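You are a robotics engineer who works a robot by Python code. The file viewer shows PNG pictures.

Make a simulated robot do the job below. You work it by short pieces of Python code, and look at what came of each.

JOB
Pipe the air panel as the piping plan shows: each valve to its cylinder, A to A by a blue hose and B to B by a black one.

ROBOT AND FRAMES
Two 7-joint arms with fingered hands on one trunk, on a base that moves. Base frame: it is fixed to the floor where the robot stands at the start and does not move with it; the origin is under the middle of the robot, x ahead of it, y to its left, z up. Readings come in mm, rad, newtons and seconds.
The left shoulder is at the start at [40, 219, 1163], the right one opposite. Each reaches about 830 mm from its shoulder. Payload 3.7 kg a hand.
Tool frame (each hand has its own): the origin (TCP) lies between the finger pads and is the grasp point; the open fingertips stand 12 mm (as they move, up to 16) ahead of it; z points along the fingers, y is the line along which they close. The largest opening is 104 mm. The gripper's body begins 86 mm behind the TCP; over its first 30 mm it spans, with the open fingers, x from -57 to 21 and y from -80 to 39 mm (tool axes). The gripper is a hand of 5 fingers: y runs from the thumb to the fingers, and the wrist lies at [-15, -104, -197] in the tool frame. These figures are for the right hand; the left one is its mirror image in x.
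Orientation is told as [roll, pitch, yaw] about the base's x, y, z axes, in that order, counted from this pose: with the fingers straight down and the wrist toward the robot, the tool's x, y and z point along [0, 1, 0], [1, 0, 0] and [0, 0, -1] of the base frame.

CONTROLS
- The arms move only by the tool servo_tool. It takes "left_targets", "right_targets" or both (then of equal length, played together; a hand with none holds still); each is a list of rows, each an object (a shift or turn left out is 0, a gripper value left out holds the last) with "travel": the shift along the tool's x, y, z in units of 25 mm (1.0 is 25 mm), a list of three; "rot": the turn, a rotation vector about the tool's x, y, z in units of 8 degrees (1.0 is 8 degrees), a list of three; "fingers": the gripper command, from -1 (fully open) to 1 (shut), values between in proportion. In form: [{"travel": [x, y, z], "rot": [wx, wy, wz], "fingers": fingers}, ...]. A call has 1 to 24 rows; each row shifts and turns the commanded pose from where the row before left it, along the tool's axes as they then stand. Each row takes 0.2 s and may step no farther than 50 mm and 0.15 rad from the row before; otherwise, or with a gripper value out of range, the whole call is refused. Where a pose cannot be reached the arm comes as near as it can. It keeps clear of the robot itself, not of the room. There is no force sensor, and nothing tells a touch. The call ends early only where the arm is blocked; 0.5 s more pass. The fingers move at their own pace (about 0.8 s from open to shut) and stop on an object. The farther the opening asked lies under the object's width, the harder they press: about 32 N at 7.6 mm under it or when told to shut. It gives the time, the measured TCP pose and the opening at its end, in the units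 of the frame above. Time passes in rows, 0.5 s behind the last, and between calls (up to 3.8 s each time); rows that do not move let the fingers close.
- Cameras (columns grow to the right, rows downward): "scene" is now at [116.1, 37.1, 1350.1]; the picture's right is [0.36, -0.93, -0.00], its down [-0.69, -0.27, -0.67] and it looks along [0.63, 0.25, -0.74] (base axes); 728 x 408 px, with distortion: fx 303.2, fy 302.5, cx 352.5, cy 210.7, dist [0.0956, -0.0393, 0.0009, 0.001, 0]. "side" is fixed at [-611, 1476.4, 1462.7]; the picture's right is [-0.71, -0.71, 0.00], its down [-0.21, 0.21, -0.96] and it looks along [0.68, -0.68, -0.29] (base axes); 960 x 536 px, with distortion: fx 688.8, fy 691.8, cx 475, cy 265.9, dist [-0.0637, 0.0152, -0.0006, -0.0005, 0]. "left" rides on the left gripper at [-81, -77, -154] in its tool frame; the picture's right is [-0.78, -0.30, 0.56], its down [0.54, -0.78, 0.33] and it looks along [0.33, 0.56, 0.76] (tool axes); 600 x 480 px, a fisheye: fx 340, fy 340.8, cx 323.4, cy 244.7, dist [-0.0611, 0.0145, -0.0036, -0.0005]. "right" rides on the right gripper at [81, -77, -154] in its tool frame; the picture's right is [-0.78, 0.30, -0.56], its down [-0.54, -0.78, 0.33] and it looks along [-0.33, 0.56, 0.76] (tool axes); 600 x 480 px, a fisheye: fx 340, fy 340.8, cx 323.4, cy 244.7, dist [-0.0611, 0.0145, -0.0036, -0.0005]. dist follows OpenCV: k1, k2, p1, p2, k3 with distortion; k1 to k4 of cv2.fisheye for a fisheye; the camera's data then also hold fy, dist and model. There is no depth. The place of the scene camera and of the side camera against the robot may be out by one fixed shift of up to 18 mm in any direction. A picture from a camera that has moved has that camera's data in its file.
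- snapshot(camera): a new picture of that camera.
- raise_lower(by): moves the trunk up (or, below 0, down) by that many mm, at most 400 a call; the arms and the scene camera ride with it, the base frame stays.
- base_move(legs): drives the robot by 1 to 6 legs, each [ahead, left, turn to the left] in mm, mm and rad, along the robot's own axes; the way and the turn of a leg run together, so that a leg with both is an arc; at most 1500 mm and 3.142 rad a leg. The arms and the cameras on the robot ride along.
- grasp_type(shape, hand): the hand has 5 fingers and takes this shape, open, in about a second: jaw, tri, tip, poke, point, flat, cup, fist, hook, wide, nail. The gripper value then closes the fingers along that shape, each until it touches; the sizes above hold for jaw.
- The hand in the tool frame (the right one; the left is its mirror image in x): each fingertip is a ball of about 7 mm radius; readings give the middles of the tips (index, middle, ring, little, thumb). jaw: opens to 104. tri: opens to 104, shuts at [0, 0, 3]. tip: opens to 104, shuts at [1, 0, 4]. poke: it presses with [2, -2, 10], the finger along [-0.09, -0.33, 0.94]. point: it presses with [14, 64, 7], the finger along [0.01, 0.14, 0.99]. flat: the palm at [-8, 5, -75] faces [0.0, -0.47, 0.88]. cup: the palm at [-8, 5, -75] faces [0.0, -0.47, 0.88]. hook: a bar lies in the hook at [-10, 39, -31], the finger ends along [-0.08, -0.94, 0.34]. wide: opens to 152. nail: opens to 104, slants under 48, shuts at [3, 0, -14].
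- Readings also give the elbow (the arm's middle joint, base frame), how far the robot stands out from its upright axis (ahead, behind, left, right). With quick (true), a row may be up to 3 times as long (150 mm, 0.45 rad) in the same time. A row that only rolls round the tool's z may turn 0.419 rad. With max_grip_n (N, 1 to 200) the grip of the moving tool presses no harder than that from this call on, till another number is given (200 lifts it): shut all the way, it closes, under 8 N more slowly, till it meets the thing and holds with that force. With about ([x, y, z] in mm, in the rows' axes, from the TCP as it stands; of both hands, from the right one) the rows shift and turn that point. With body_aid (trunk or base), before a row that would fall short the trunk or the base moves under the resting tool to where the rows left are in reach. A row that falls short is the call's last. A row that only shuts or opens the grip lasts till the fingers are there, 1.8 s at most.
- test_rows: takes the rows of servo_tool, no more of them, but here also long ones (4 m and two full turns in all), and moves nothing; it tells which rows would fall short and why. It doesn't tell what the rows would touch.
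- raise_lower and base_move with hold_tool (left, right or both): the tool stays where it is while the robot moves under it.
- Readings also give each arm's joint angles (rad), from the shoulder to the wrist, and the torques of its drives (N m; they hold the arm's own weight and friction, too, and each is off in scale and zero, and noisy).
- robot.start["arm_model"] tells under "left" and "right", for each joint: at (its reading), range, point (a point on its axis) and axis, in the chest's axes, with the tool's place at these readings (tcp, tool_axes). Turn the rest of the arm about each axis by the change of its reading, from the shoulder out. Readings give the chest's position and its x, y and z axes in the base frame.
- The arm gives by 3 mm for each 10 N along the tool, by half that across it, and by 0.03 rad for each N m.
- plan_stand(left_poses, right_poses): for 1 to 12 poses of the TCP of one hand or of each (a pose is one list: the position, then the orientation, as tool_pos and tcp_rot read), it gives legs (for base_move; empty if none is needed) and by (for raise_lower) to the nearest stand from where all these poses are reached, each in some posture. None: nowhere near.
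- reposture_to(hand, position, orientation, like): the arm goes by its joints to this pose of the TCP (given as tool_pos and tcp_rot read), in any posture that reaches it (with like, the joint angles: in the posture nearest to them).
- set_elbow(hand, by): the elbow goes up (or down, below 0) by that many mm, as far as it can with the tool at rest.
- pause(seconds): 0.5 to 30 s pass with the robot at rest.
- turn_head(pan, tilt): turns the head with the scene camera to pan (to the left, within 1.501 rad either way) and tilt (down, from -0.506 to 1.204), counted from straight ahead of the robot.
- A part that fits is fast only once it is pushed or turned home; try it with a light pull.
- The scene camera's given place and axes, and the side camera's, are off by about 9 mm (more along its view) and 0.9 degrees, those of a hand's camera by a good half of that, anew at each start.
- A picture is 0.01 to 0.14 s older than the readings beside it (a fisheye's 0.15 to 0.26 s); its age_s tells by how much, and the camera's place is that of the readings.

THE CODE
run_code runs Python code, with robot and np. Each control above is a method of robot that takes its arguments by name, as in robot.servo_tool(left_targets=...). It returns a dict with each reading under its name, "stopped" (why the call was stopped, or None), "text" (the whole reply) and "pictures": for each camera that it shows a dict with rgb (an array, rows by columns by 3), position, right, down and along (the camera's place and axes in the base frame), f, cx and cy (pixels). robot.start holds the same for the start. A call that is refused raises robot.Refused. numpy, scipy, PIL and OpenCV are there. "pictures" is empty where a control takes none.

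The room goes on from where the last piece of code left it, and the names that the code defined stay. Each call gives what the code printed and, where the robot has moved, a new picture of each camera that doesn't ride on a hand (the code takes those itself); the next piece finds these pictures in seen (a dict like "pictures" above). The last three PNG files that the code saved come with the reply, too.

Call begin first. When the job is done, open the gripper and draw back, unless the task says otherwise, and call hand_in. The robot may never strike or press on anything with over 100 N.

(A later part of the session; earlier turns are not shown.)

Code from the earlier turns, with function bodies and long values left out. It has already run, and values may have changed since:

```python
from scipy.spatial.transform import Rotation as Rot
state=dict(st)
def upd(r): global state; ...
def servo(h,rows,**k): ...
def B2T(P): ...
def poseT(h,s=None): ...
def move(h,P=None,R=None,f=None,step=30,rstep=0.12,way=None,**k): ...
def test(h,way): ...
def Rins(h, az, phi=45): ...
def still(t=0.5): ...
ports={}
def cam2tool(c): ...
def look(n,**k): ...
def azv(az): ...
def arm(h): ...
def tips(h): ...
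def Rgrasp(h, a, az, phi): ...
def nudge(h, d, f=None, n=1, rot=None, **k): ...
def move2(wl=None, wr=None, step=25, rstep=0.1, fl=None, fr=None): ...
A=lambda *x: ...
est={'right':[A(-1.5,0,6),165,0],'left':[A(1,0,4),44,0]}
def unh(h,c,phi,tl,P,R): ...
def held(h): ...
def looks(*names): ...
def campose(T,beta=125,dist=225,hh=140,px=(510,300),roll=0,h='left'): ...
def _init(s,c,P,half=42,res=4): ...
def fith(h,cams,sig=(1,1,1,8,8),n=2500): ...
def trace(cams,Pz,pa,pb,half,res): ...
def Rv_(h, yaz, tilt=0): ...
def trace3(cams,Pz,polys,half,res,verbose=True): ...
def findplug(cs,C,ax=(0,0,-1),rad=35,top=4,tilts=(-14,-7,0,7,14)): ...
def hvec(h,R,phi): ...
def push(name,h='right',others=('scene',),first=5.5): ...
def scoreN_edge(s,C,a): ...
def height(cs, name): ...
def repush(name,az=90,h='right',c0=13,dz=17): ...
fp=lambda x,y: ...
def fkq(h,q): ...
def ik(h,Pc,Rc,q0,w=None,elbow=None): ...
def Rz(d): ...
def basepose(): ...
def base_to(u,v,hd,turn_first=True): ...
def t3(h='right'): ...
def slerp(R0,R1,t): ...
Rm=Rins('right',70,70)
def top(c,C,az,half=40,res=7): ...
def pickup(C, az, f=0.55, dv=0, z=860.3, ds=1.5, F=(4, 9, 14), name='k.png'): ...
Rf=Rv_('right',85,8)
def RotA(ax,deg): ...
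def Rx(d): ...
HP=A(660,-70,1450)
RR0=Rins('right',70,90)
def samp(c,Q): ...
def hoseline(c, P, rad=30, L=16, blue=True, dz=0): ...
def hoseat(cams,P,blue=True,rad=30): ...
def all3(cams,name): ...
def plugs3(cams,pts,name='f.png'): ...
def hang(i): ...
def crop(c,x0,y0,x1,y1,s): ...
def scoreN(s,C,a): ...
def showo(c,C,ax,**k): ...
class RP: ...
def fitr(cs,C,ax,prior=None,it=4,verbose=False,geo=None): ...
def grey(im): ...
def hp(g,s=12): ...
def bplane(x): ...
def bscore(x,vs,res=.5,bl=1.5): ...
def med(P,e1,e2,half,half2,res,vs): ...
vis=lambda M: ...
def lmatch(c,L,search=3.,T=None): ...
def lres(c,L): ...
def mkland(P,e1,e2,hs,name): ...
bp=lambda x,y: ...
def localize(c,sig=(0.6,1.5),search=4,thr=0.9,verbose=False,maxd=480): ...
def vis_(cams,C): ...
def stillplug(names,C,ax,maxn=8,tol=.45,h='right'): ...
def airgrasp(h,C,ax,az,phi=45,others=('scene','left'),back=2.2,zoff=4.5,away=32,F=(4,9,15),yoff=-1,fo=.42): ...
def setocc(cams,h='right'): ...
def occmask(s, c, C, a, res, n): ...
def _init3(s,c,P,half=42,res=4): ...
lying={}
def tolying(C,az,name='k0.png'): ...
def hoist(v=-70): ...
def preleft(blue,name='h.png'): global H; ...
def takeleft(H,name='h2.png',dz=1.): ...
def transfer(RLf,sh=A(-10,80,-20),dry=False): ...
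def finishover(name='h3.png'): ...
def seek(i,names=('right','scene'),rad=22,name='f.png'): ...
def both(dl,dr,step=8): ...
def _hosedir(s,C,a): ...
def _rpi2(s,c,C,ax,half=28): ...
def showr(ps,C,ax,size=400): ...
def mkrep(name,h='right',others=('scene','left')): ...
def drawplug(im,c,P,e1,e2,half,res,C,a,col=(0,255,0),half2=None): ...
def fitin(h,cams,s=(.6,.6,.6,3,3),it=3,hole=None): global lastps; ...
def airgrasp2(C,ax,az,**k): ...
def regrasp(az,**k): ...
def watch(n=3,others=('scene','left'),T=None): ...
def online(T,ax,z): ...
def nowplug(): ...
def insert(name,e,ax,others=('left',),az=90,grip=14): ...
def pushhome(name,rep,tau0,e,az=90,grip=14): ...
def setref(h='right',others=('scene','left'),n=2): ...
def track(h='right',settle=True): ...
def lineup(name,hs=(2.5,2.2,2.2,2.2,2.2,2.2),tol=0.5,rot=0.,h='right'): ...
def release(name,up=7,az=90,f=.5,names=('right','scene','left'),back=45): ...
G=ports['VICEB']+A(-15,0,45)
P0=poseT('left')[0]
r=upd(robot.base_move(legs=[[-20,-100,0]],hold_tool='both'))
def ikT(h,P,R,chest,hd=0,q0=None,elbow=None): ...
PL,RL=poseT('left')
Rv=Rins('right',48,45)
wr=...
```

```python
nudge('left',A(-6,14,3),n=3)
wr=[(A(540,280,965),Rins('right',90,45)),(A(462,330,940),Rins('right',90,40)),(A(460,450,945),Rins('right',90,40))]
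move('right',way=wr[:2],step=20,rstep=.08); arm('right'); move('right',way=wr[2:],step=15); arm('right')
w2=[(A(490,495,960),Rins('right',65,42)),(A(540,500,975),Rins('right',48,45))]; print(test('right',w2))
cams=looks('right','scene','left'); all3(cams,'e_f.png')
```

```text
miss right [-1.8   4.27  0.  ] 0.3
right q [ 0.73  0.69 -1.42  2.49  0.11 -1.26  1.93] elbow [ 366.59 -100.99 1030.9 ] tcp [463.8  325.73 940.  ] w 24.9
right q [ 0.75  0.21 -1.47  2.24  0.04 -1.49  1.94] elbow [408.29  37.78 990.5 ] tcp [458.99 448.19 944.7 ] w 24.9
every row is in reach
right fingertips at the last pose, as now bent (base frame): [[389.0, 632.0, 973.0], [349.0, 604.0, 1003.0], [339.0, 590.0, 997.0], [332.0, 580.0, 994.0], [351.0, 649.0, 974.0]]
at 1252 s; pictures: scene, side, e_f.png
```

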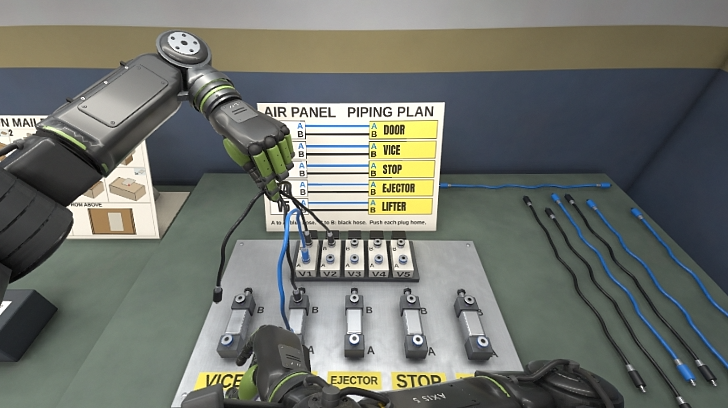

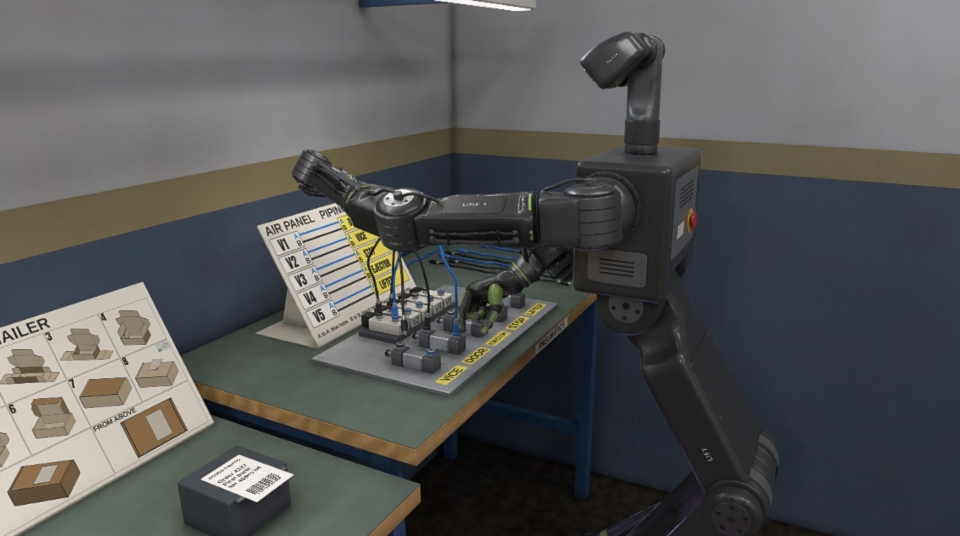

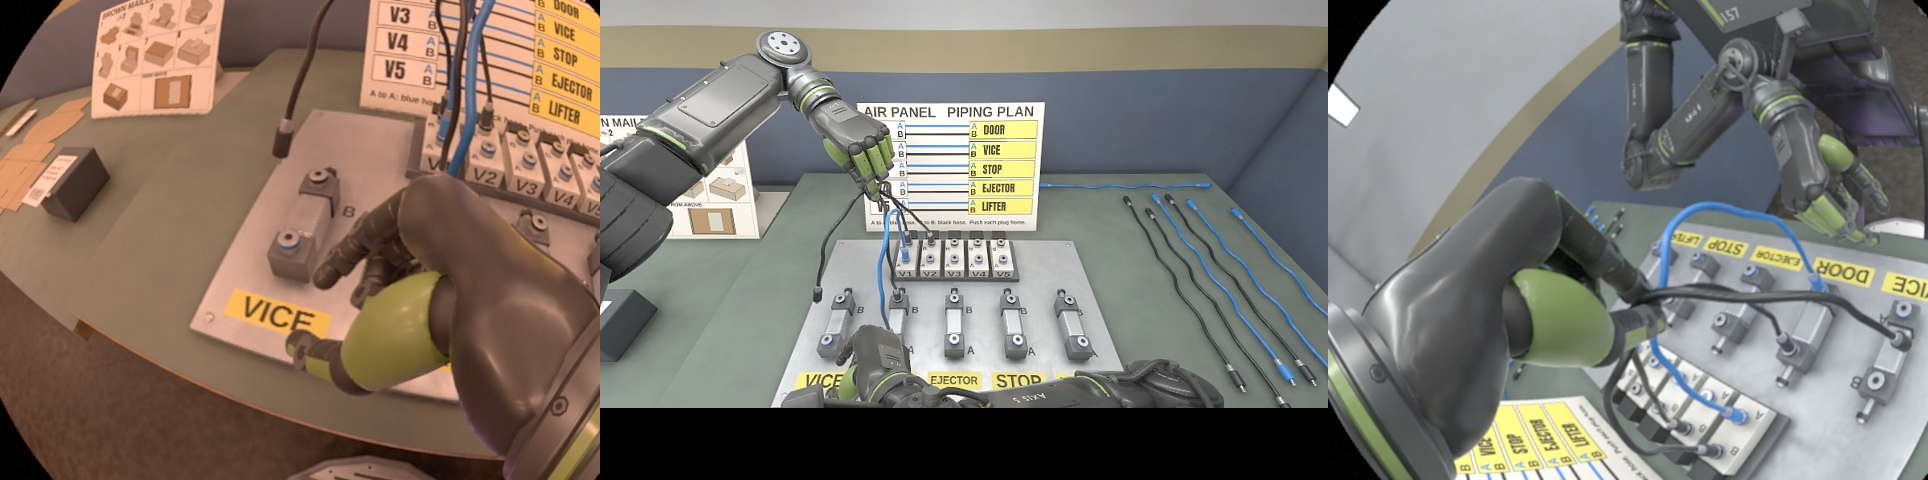

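```python
pl2=plugs3(cams,[[(283,140),(218,294),(572,341)]]); C,ax=pl2[0]; C,ax,f,ps=fitr(cams,C,ax); print(C,ax,f)
for az in (45,52):
    Rg=Rgrasp('right',ax,az,45); Gp=C-2.2*ax-Rg@A(0,-1,5); print(az,test('right',[w2[0],(Gp-32*hvec('right',Rg,45),Rg),(Gp,Rg),(ports['VICEB']+A(0,0,12),Rins('right',az,45))])[:260])
```

```text
[579.69 514.35 953.58] [-0.24  0.26 -0.94] [129, 125, 84] rel left [ -79.36  102.02 -151.52] 199.15761362890206
[579.58 514.66 952.79] [-0.23  0.25 -0.94] [0.34, 0.56, 0.43]
45 every row is in reach
right fingertips at the last pose, as now bent (base frame): [[452.0, 645.0, 914.0], [410.0, 619.0, 944.0], [399.0, 606.0, 938.0], [391.0, 596.0, 935.0], [414.0, 664.0, 915.0]]
52 every row is in reach
right fingertips at the last pose, as now bent (base frame): [[452.0, 648.0, 914.0], [414.0, 617.0, 944.0], [405.0, 602.0, 938.0], [398.0, 591.0, 935.0], [413.0, 662.0, 915.0]]
at 1252 s; pictures: scene, side, f.png
```

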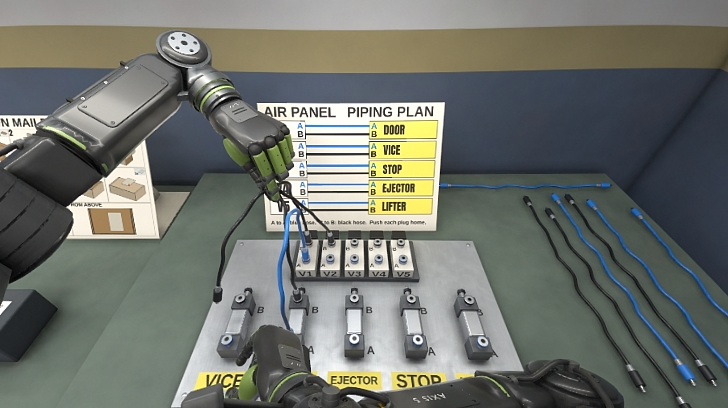

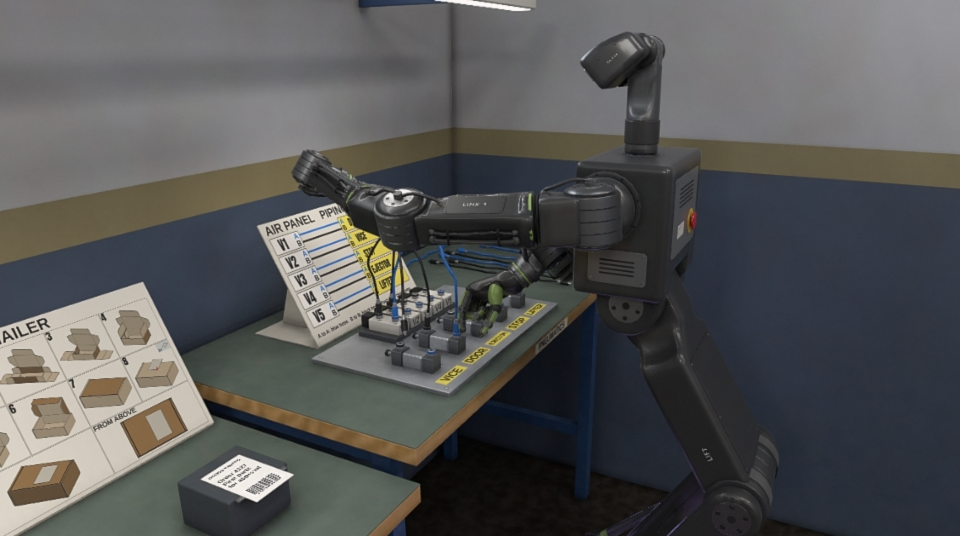

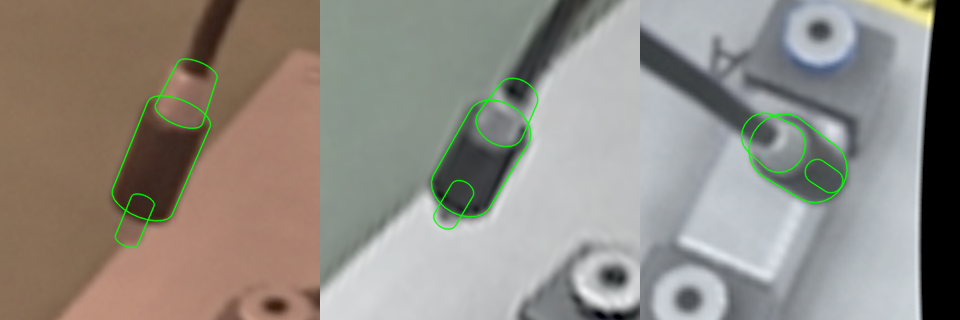

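```python
move('right',way=w2[:1],step=15,rstep=.08); arm('right')
ok=airgrasp2(C,ax,45,others=('left',),zoff=5.0,F=(4,8,11),away=28); print(ok); arm('right')
```

```text
miss right [ 1.54 -1.69 -2.3 ] 0.5
right q [ 0.74 -0.13 -1.5   1.98 -0.18 -1.85  2.22] elbow [406.65 147.35 986.  ] tcp [488.46 496.69 962.3 ] w 24.9
near [579.12 515.78 953.37] (array([19.16, -3.64, 26.35]), 45.2, -0.3) [0.42, 0.31]
in [578.62 515.55 953.62] (array([-3.06, -3.31,  6.06]), 45.3, -0.3) [0.45, 0.4]
in [578.55 515.5  953.77] (array([-0.97, -1.75,  6.65]), 45.2, -0.3) [0.5, 0.42]
F 4 [  0.9   8.8   3.8   0.  -15.5   2.9] 8.6
F 8 [  0.3   8.6   4.3  -0.7 -13.6   3.5] 7.2
F 11 [  2.3   7.4   3.6  -0.7 -13.6   3.5] 6.9
held [array([-0.52, -2.44,  6.17]), 44.9, 1.2] [0.55, 0.39]
anchor 3.9967775475480627
True
right q [ 1.03 -0.15 -1.47  1.69  0.28 -1.71  2.78] elbow [ 460.7   154.14 1059.3 ] tcp [577.03 510.71 959.7 ] w 6.9
at 1264 s; pictures: scene, side, g.png
```

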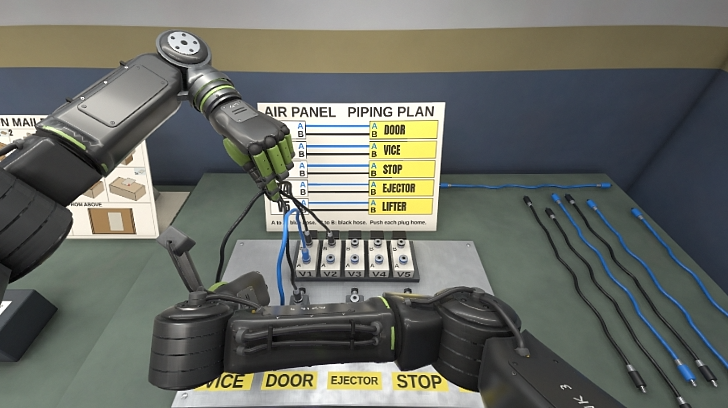

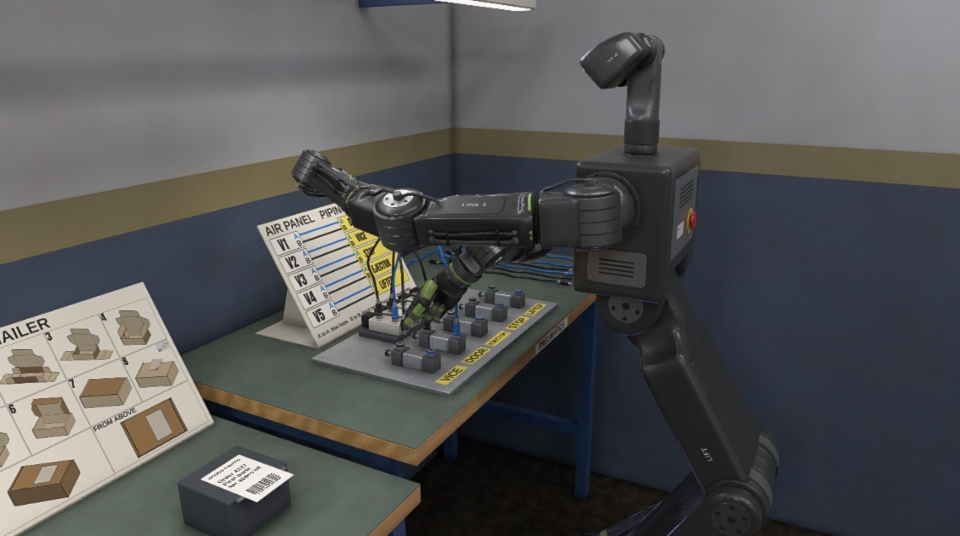

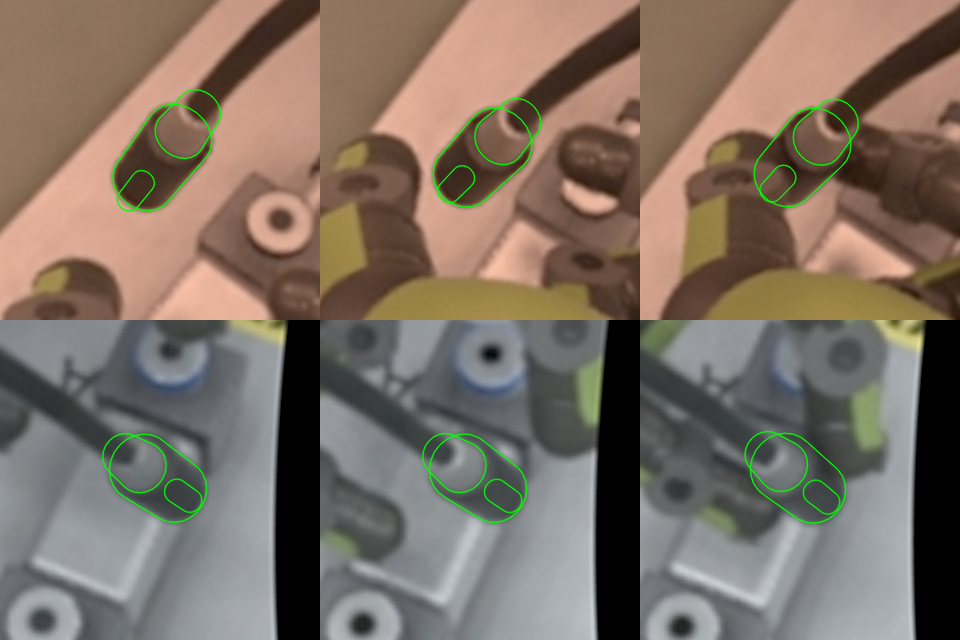

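```python
def approach(name,dl,frac=1.,hh=10,others=('left',)):
    T=ports[name]; c=look('right'); P,R=cam2tool(c); C,ax=unh('right',*est['right'],P,R)
    v=np.cross(ax,[0,0,-1.]); Rr=Rot.from_rotvec(v/(np.linalg.norm(v)+1e-9)*np.arcsin(np.linalg.norm(v))*frac).as_matrix(); d=online(T,Rr@ax,hh)-(P+Rr@(C+20*ax-P))
    PL,RL=poseT('left'); P0,R0=poseT('right'); move2([(PL+dl,RL)],[(P0+d,Rr@R0)],step=8,rstep=.07)
    return setref(others=others)
def plug(name,dl,az=90,others=('left',),frac=1.):
    C,ax=approach(name,dl,frac,others=others)
    if held('right')<18: print('weak grip',tips('right')[0].ravel()); return False
    e,ax=lineup(name)
    if np.hypot(*e[:2])<.8: return insert(name,e,ax,others=others,az=az)
    return False
ok=plug('VICEB',A(0,0,-20),az=45); print(ok); arm('right')
```

```text
ref 1266.5 [-0.04  0.04 -1.  ] [array([ 0.64, -2.53,  6.09]), 44.6, -2.1] [0.34, 0.41] [ 2.56 -2.43  4.15] -2.7
ref 1267.1 [-0.04  0.04 -1.  ] [array([ 0.67, -2.44,  6.13]), 44.5, -1.9] [0.39, 0.41] [ 2.59 -2.35  4.18] -2.7
start [-0.04  0.04 -1.  ] [array([ 0.65, -2.5 ,  6.11]), 44.6, -2.2] [0.43] [-1.92  2.95 12.6 ]
1268.4 [-0.02  0.05 -1.  ] [43.9, -1.5] [0.42] off line [0.83 0.61 3.61]
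1271.0 [-0.03  0.05 -1.  ] [43.9, -1.6] [0.51] off line [0.84 0.74 2.37]
1272.1 [-0.02  0.04 -1.  ] [44.0, -1.4] [0.39] off line [ 0.94 -1.5   1.87]
1275.2 [ 0.03  0.02 -1.  ] [42.8, 1.5] [0.43] off line [ 1.3  -0.98  2.51]
1276.2 [-0.    0.03 -1.  ] [43.5, -0.1] [0.47] off line [-0.35  0.45  2.16]
1277.2 [-0.    0.03 -1.  ] [43.8, 0.0] [0.43] off line [0.58 0.38 2.84]
a by hand [-0.39 -0.82 -2.31] seen [ 0.15  0.63 -1.67] ax [ 0.01  0.08 -1.  ] [array([ 1.41, -2.43,  6.08]), 41.3, -1.7] F [ 0.11  1.82 -3.67] [  2.4   9.6   4.2   2.4 -13.6   2.7]
p0 by hand [ 0.58  0.58 -4.44] seen [ 0.03  0.45 -3.98] ax [-0.    0.07 -1.  ] [array([ 1.53, -2.38,  5.44]), 42.5, -2.1] F [-2.13  2.96 -8.33] [  0.7   8.    4.1   3.3 -14.6   2.4]
p1 by hand [-0.12  1.35 -9.21] seen [-0.03  0.41 -8.87] ax [ 0.    0.05 -1.  ] [array([ 1.62, -2.06,  5.  ]), 43.5, -0.9] F [ -2.92   3.35 -11.62] [  1.    9.3   4.    1.8 -13.3   2.1]
p2 by hand [ 0.03  1.22 -9.89] seen [ 0.02  0.2  -9.25] ax [ 0.    0.01 -1.  ] [array([ 2.01, -1.94,  4.44]), 45.2, 0.8] F [ -1.91   3.87 -16.97] [  1.    9.3   4.    1.8 -13.3   2.1]
True
right q [ 0.92 -0.18 -1.57  1.53 -0.05 -1.74  2.63] elbow [ 440.19  164.7  1031.8 ] tcp [602.49 493.09 915.2 ] w 6.4
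at 1283 s; pictures: scene, side, r.png, l.png, p.png
```

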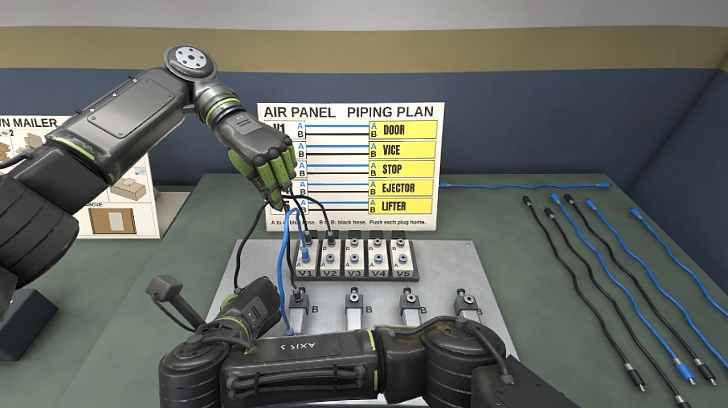

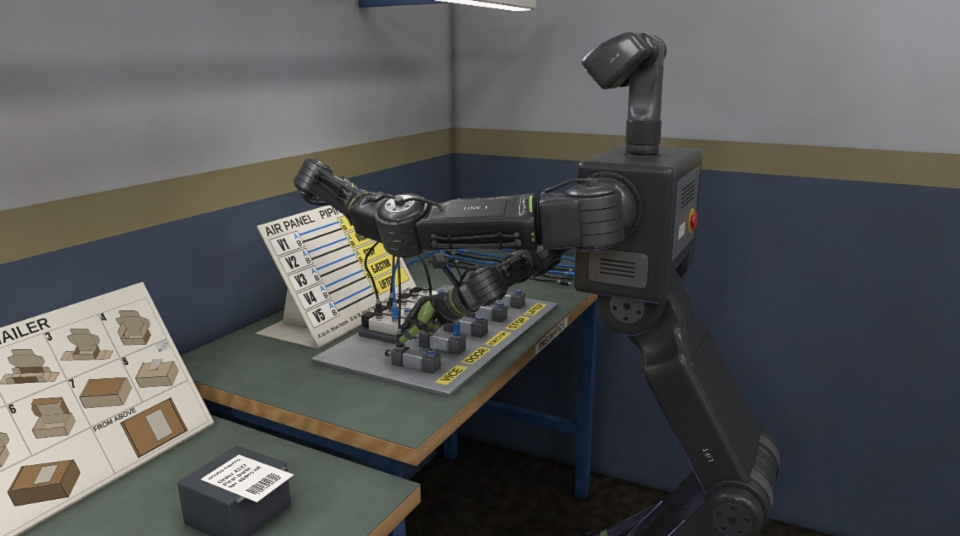

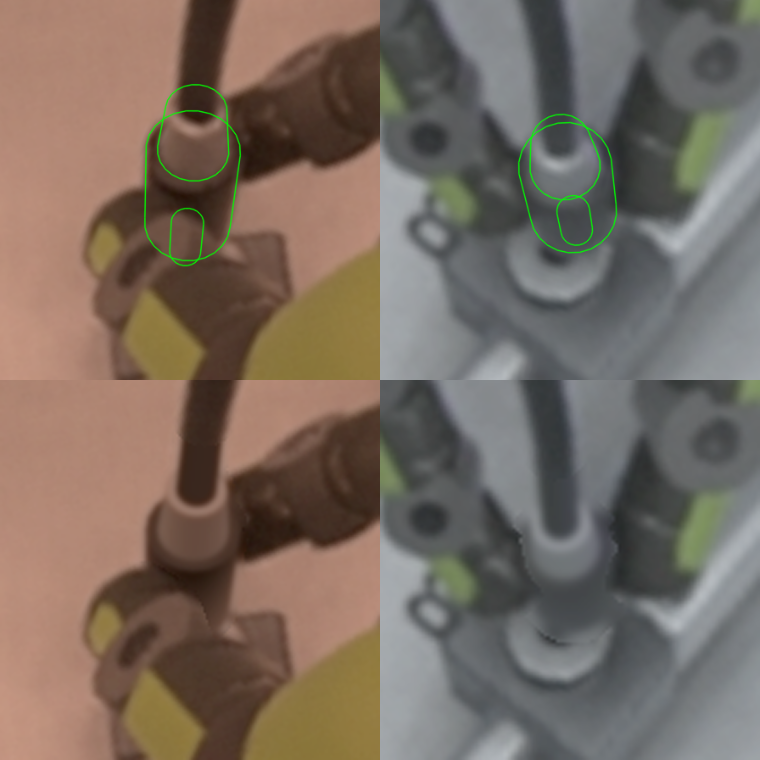

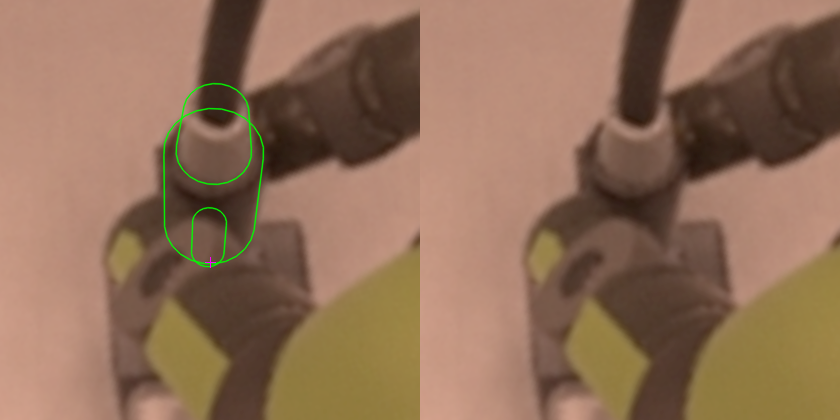

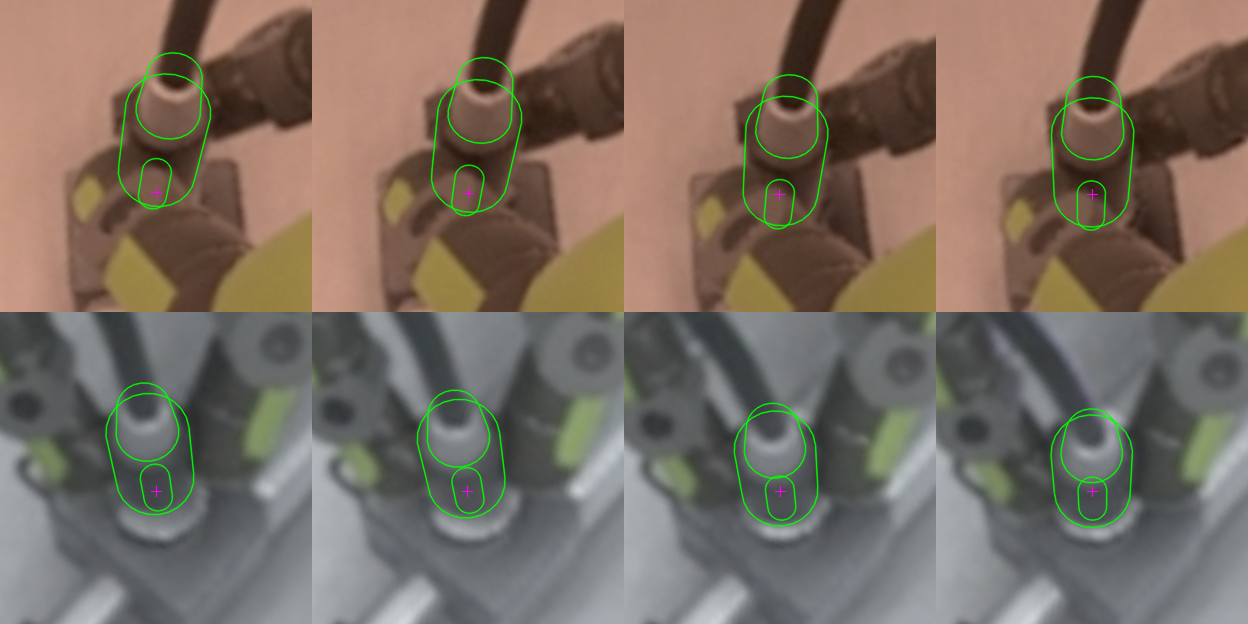

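```python
rep=mkrep('VICEB',others=('left',)); nudge('right',A(0,0,-2.5),n=2); rep('last',True)
cams=release('VICEB',up=9,az=10,names=('right','left'),back=45); arm('right'); all3(cams+[look('scene')],'e_f.png')
```

```text
last by hand [ -0.19   0.12 -11.16] seen [ 0.03  0.17 -9.18] ax [ 0.    0.01 -1.  ] [array([ 3.62, -1.93,  3.26]), 45.4, 1.0] F [ 1.2   0.61 -0.93] [  1.    9.3   4.    2.8 -12.8   3.6]
VICEB seated [-0.19 -0.19 10.51] [-0.01 -0.   -1.  ] [0.36, 0.6]
right q [ 0.9  -0.19 -1.56  1.72 -0.07 -1.92  2.6 ] elbow [ 434.4   167.31 1023.3 ] tcp [555.79 484.68 941.4 ] w 28.1
at 1289 s; pictures: scene, side, p.png, s.png, e_f.png
```

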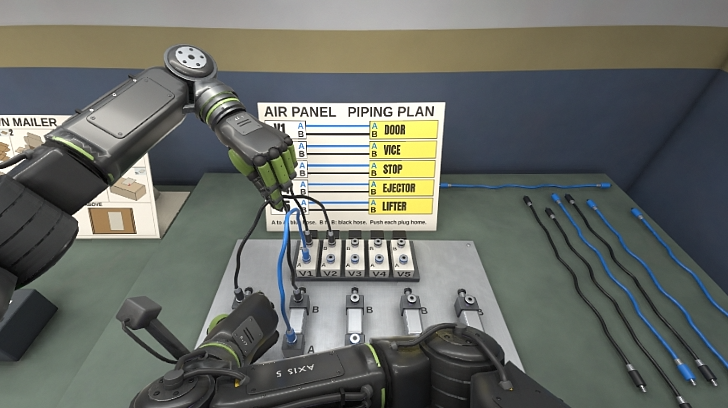

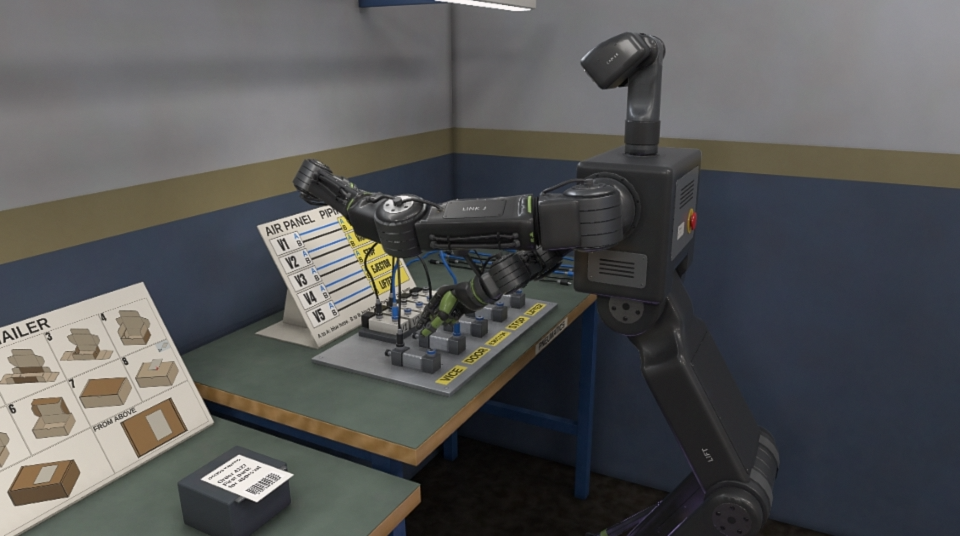

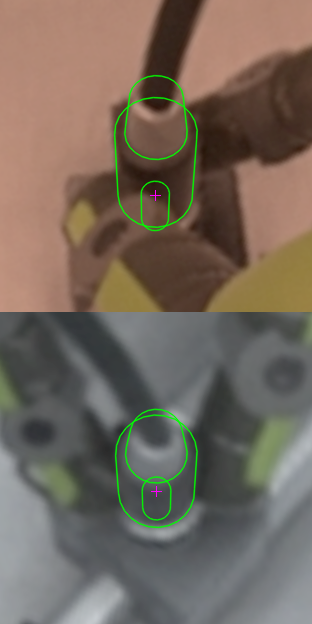

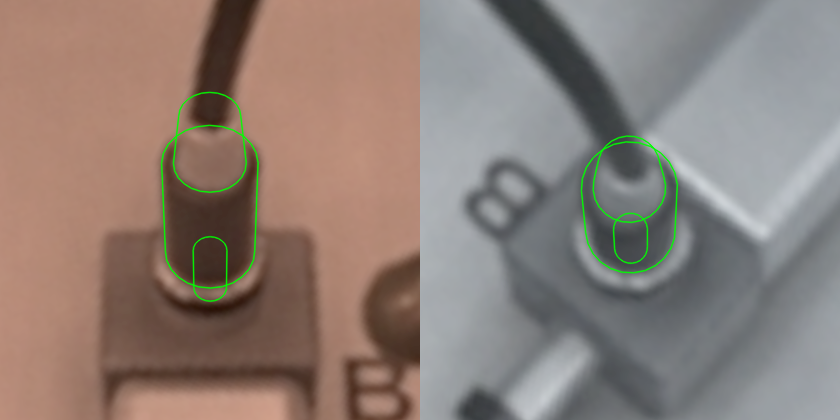

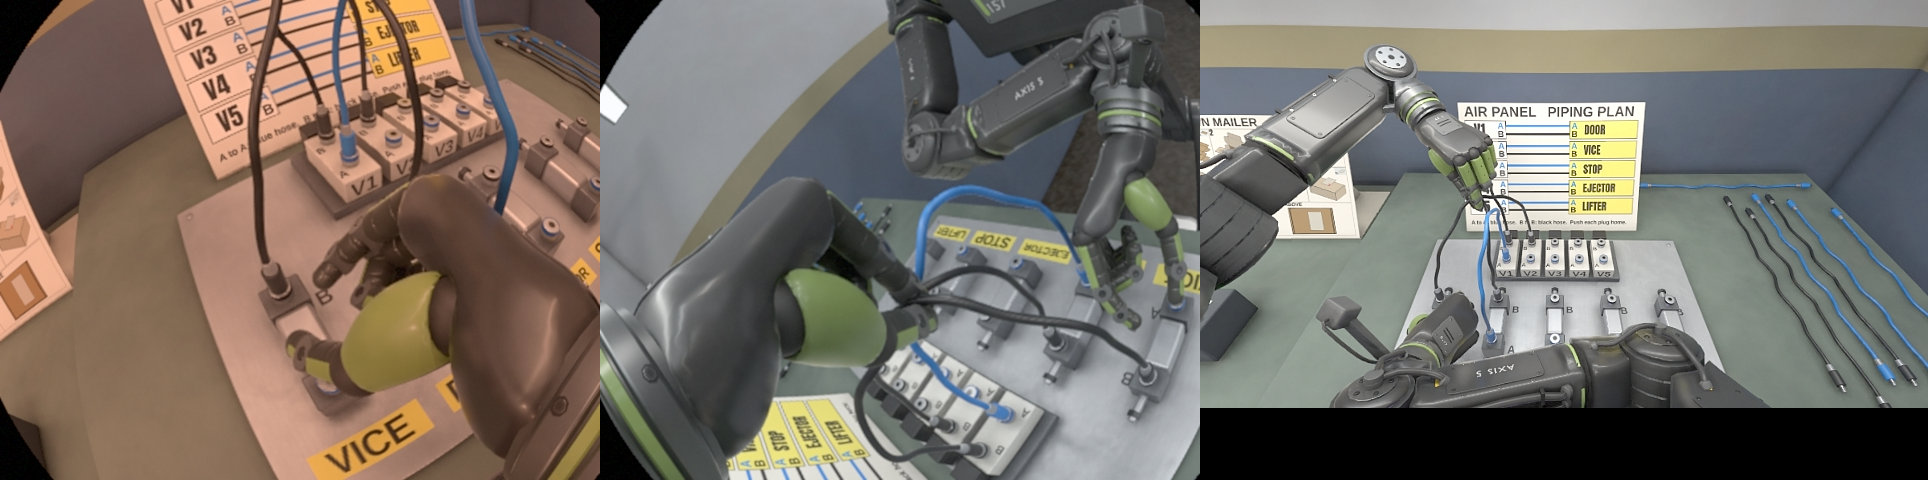

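```python
servo('left',[{'fingers':.75},{},{'fingers':.55},{}]); nudge('left',A(-4,4,40),n=5); still(.5); c1=look('left'); s1=look('scene')
nudge('left',A(-10,0,35),n=4); s2=look('scene')
move('right',way=[(A(495,495,960),Rins('right',65,42)),(A(460,450,945),Rins('right',90,40)),(A(462,330,945),Rins('right',90,40)),(A(530,250,980),Rins('right',90,45))],step=20,rstep=.08); arm('right')
cams=looks('right','scene','left'); all3([c1,s1,cams[0]],'e_f.png')
```

```text
right q [ 1.14  1.07 -1.59  2.42  0.35 -0.75  2.04] elbow [ 346.13 -181.95 1143.8 ] tcp [530.14 249.61 978.5 ] w 28.1
at 1300 s; pictures: scene, side, e_f.png
```

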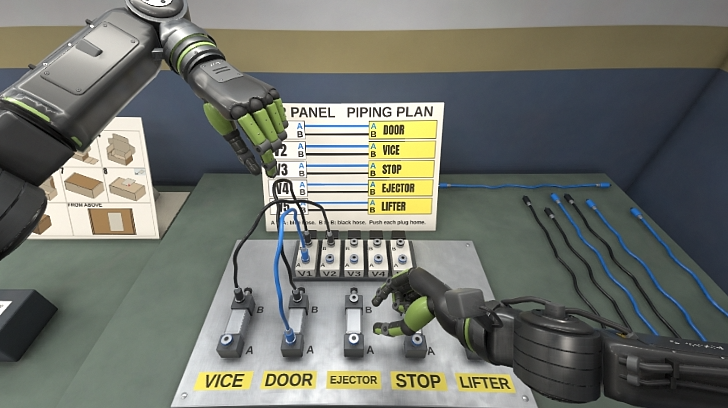

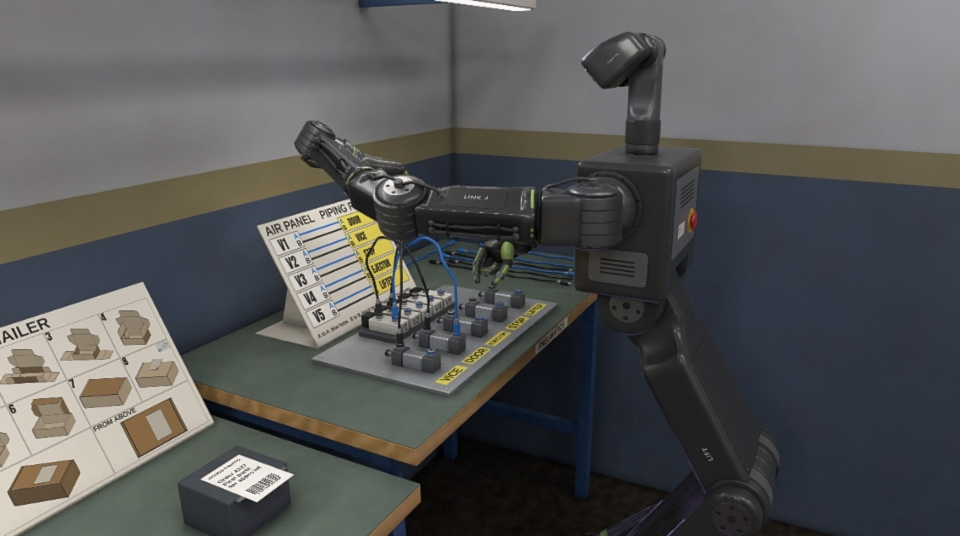

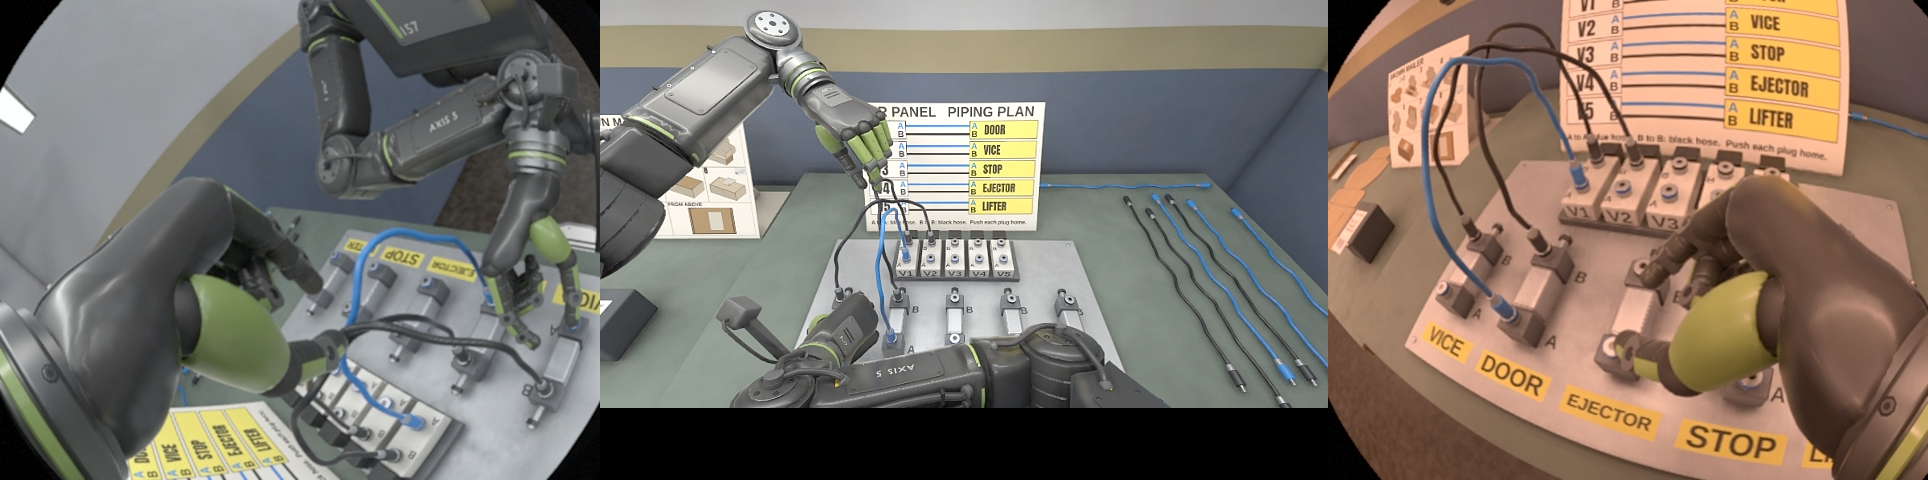

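```python
move('left',way=[(A(635,410,1230),Rv_('left',-112,-20)),(A(620,420,1270),Rv_('left',-80,-22))],step=20)
move('right',A(560,100,1040),Rins('right',90,45)); upd(robot.raise_lower(by=-45)); base_to(130,200,0); arm('left'); arm('right')
C,az=tolying(*lying['b2']); pickup(C,az,f=.55); arm('right')
```

```text
base (array([ 130.87,  200.6 , 1172.  ]), np.float64(0.21730689557003913)) [526.0, 337.0, 518.0, 603.0]
left q [ 1.69  0.84 -1.09  1.57  2.21 -1.25 -0.54] elbow [ 388.65  644.95 1210.6 ] tcp [ 593.26  314.8  1226.  ] w 24.1
right q [ 1.46  1.53 -1.65  2.26  1.48 -0.45  0.99] elbow [ 199.86 -333.72 1166.8 ] tcp [535.32  -2.63 994.4 ] w 28.1
right q [ 1.33  1.43 -1.55  1.13  2.23 -1.6  -1.97] elbow [ 230.99 -327.34 1164.9 ] tcp [ 482.73 -331.63  905.2 ] w 25.5
[ 482.29 -330.9   856.2 ] 179.88118687927692 79.80130685259304
plug [ 481.94 -330.96  856.2 ] 179.86866790784228 84.17531346062965 cam-tool [-0.55 -0.1   0.46]
down [ 486.02 -329.08  862.1 ] [  8.9  17.5   3.7  -9.7  17.8   3.2   0.2 -20.5   3.7] [-1.47 -0.99 -3.95]
4 [  9.4  10.7   4.1  -9.   11.    4.5  -0.4 -12.9   3.9] 3.6
9 [  8.6   9.4   4.2  -8.7  10.8   4.2   0.  -12.1   3.5] 7.5
14 [  8.6   9.4   4.2  -8.3  10.9   3.8   0.  -12.1   3.5] 6.0
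up [  8.6   9.4   4.2  -8.8  10.8   3.5   0.  -12.1   3.5] 6.2
right q [ 1.27  1.43 -1.53  1.13  2.25 -1.55 -1.97] elbow [ 232.04 -323.9  1157.  ] tcp [ 485.15 -330.9   891.8 ] w 6.2
at 1324 s; pictures: scene, side, k0.png, k.png
```

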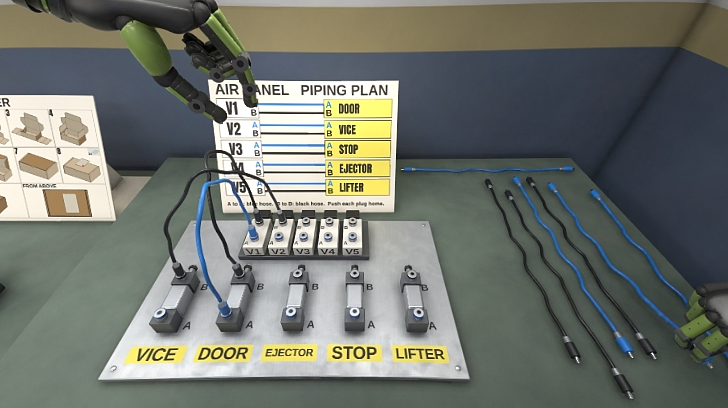

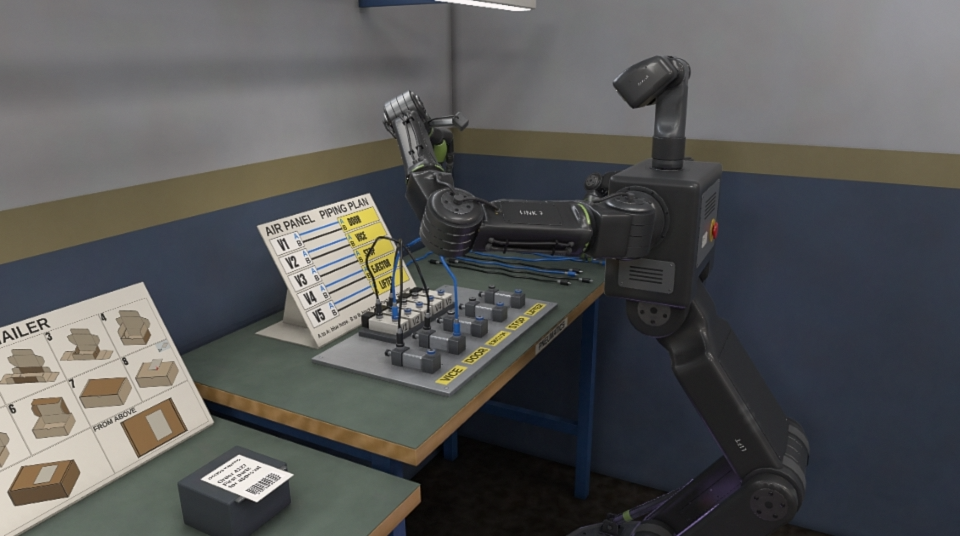

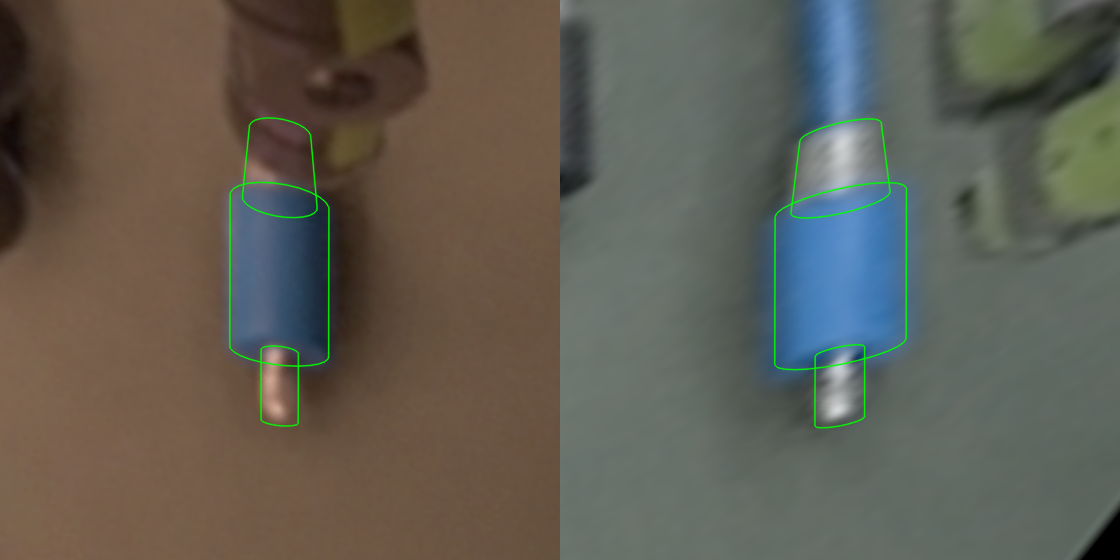

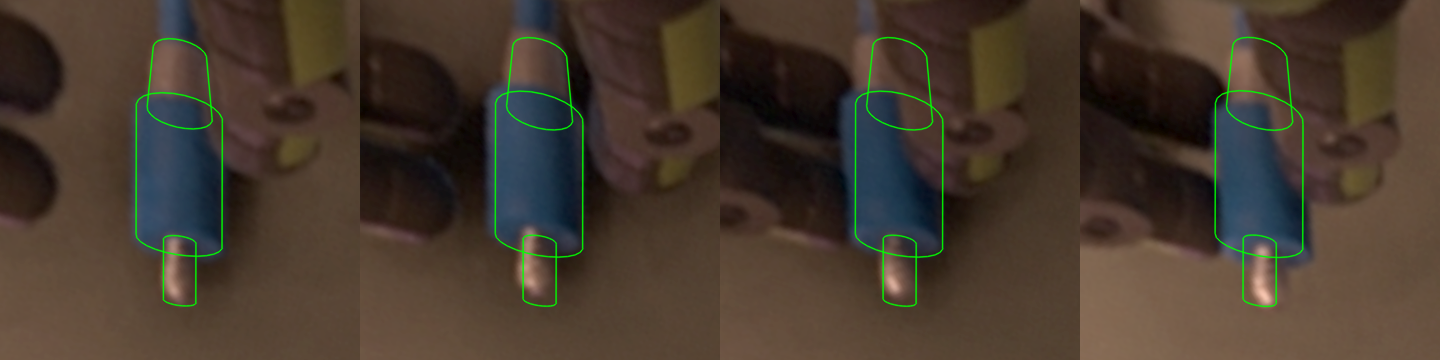

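```python
def hoist(v):
    vv=max(v+35,-295) if v<-150 else v
    way=[(A(530,vv,955),slerp(Rm,Rf,.8)),(A(620,vv+10,1080),Rins('right',80,55)),(A(720,vv+10,1220),Rins('right',45,85)),(A(735,vv+20,1345),Rins('right',40,90)),(A(680,-90,1430),Rins('right',65,90)),(HP,RR0)]
    t=test('right',way)
    if not t.startswith('every'): print(t); return False
    for w in way:
        move('right',*w,step=22,rstep=.09); el=B2T(state['right_elbow'])
        if el[1]<-440: print('elbow',el); upd(robot.set_elbow(hand='right',by=-80))
        if held('right')<17: print('lost?',t3()); return False
    print(t3()); arm('right'); return True
if hoist(-331): preleft(True)
```

```text
miss right [ 0.07 -3.66  1.  ] 0.7
miss right [-2.25  2.32  0.7 ] 0.3
[  8.9  10.4   4.9  -8.    9.7   4.   -0.9 -12.4   2.9]
right q [ 1.92  1.18 -1.14  1.56  1.87 -0.75  1.47] elbow [ 298.77 -299.23 1230.8 ] tcp [ 661.87  -70.28 1448.9 ] w 4.8
left q [ 1.85  0.09 -1.44  1.58  0.84 -1.04  2.4 ] elbow [ 470.14  435.05 1259.2 ] tcp [ 654.87   -6.66 1228.6 ] w 37.1
[ 680.78  -75.95 1230.  ] [array([118.2,  -0.8,  -0.1]), array([86. ,  0.2, -0. ])]
[ 681.27  -76.16 1230.  ] [array([122.4,  -1. ,  -0.1]), array([85.5,  0.2, -0.1])]
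[ 681.26  -76.16 1230.  ] [array([123.5,  -1. ,  -0.1]), array([86. ,  0.2, -0.1])]
at 1349 s; pictures: scene, side, h.png
```

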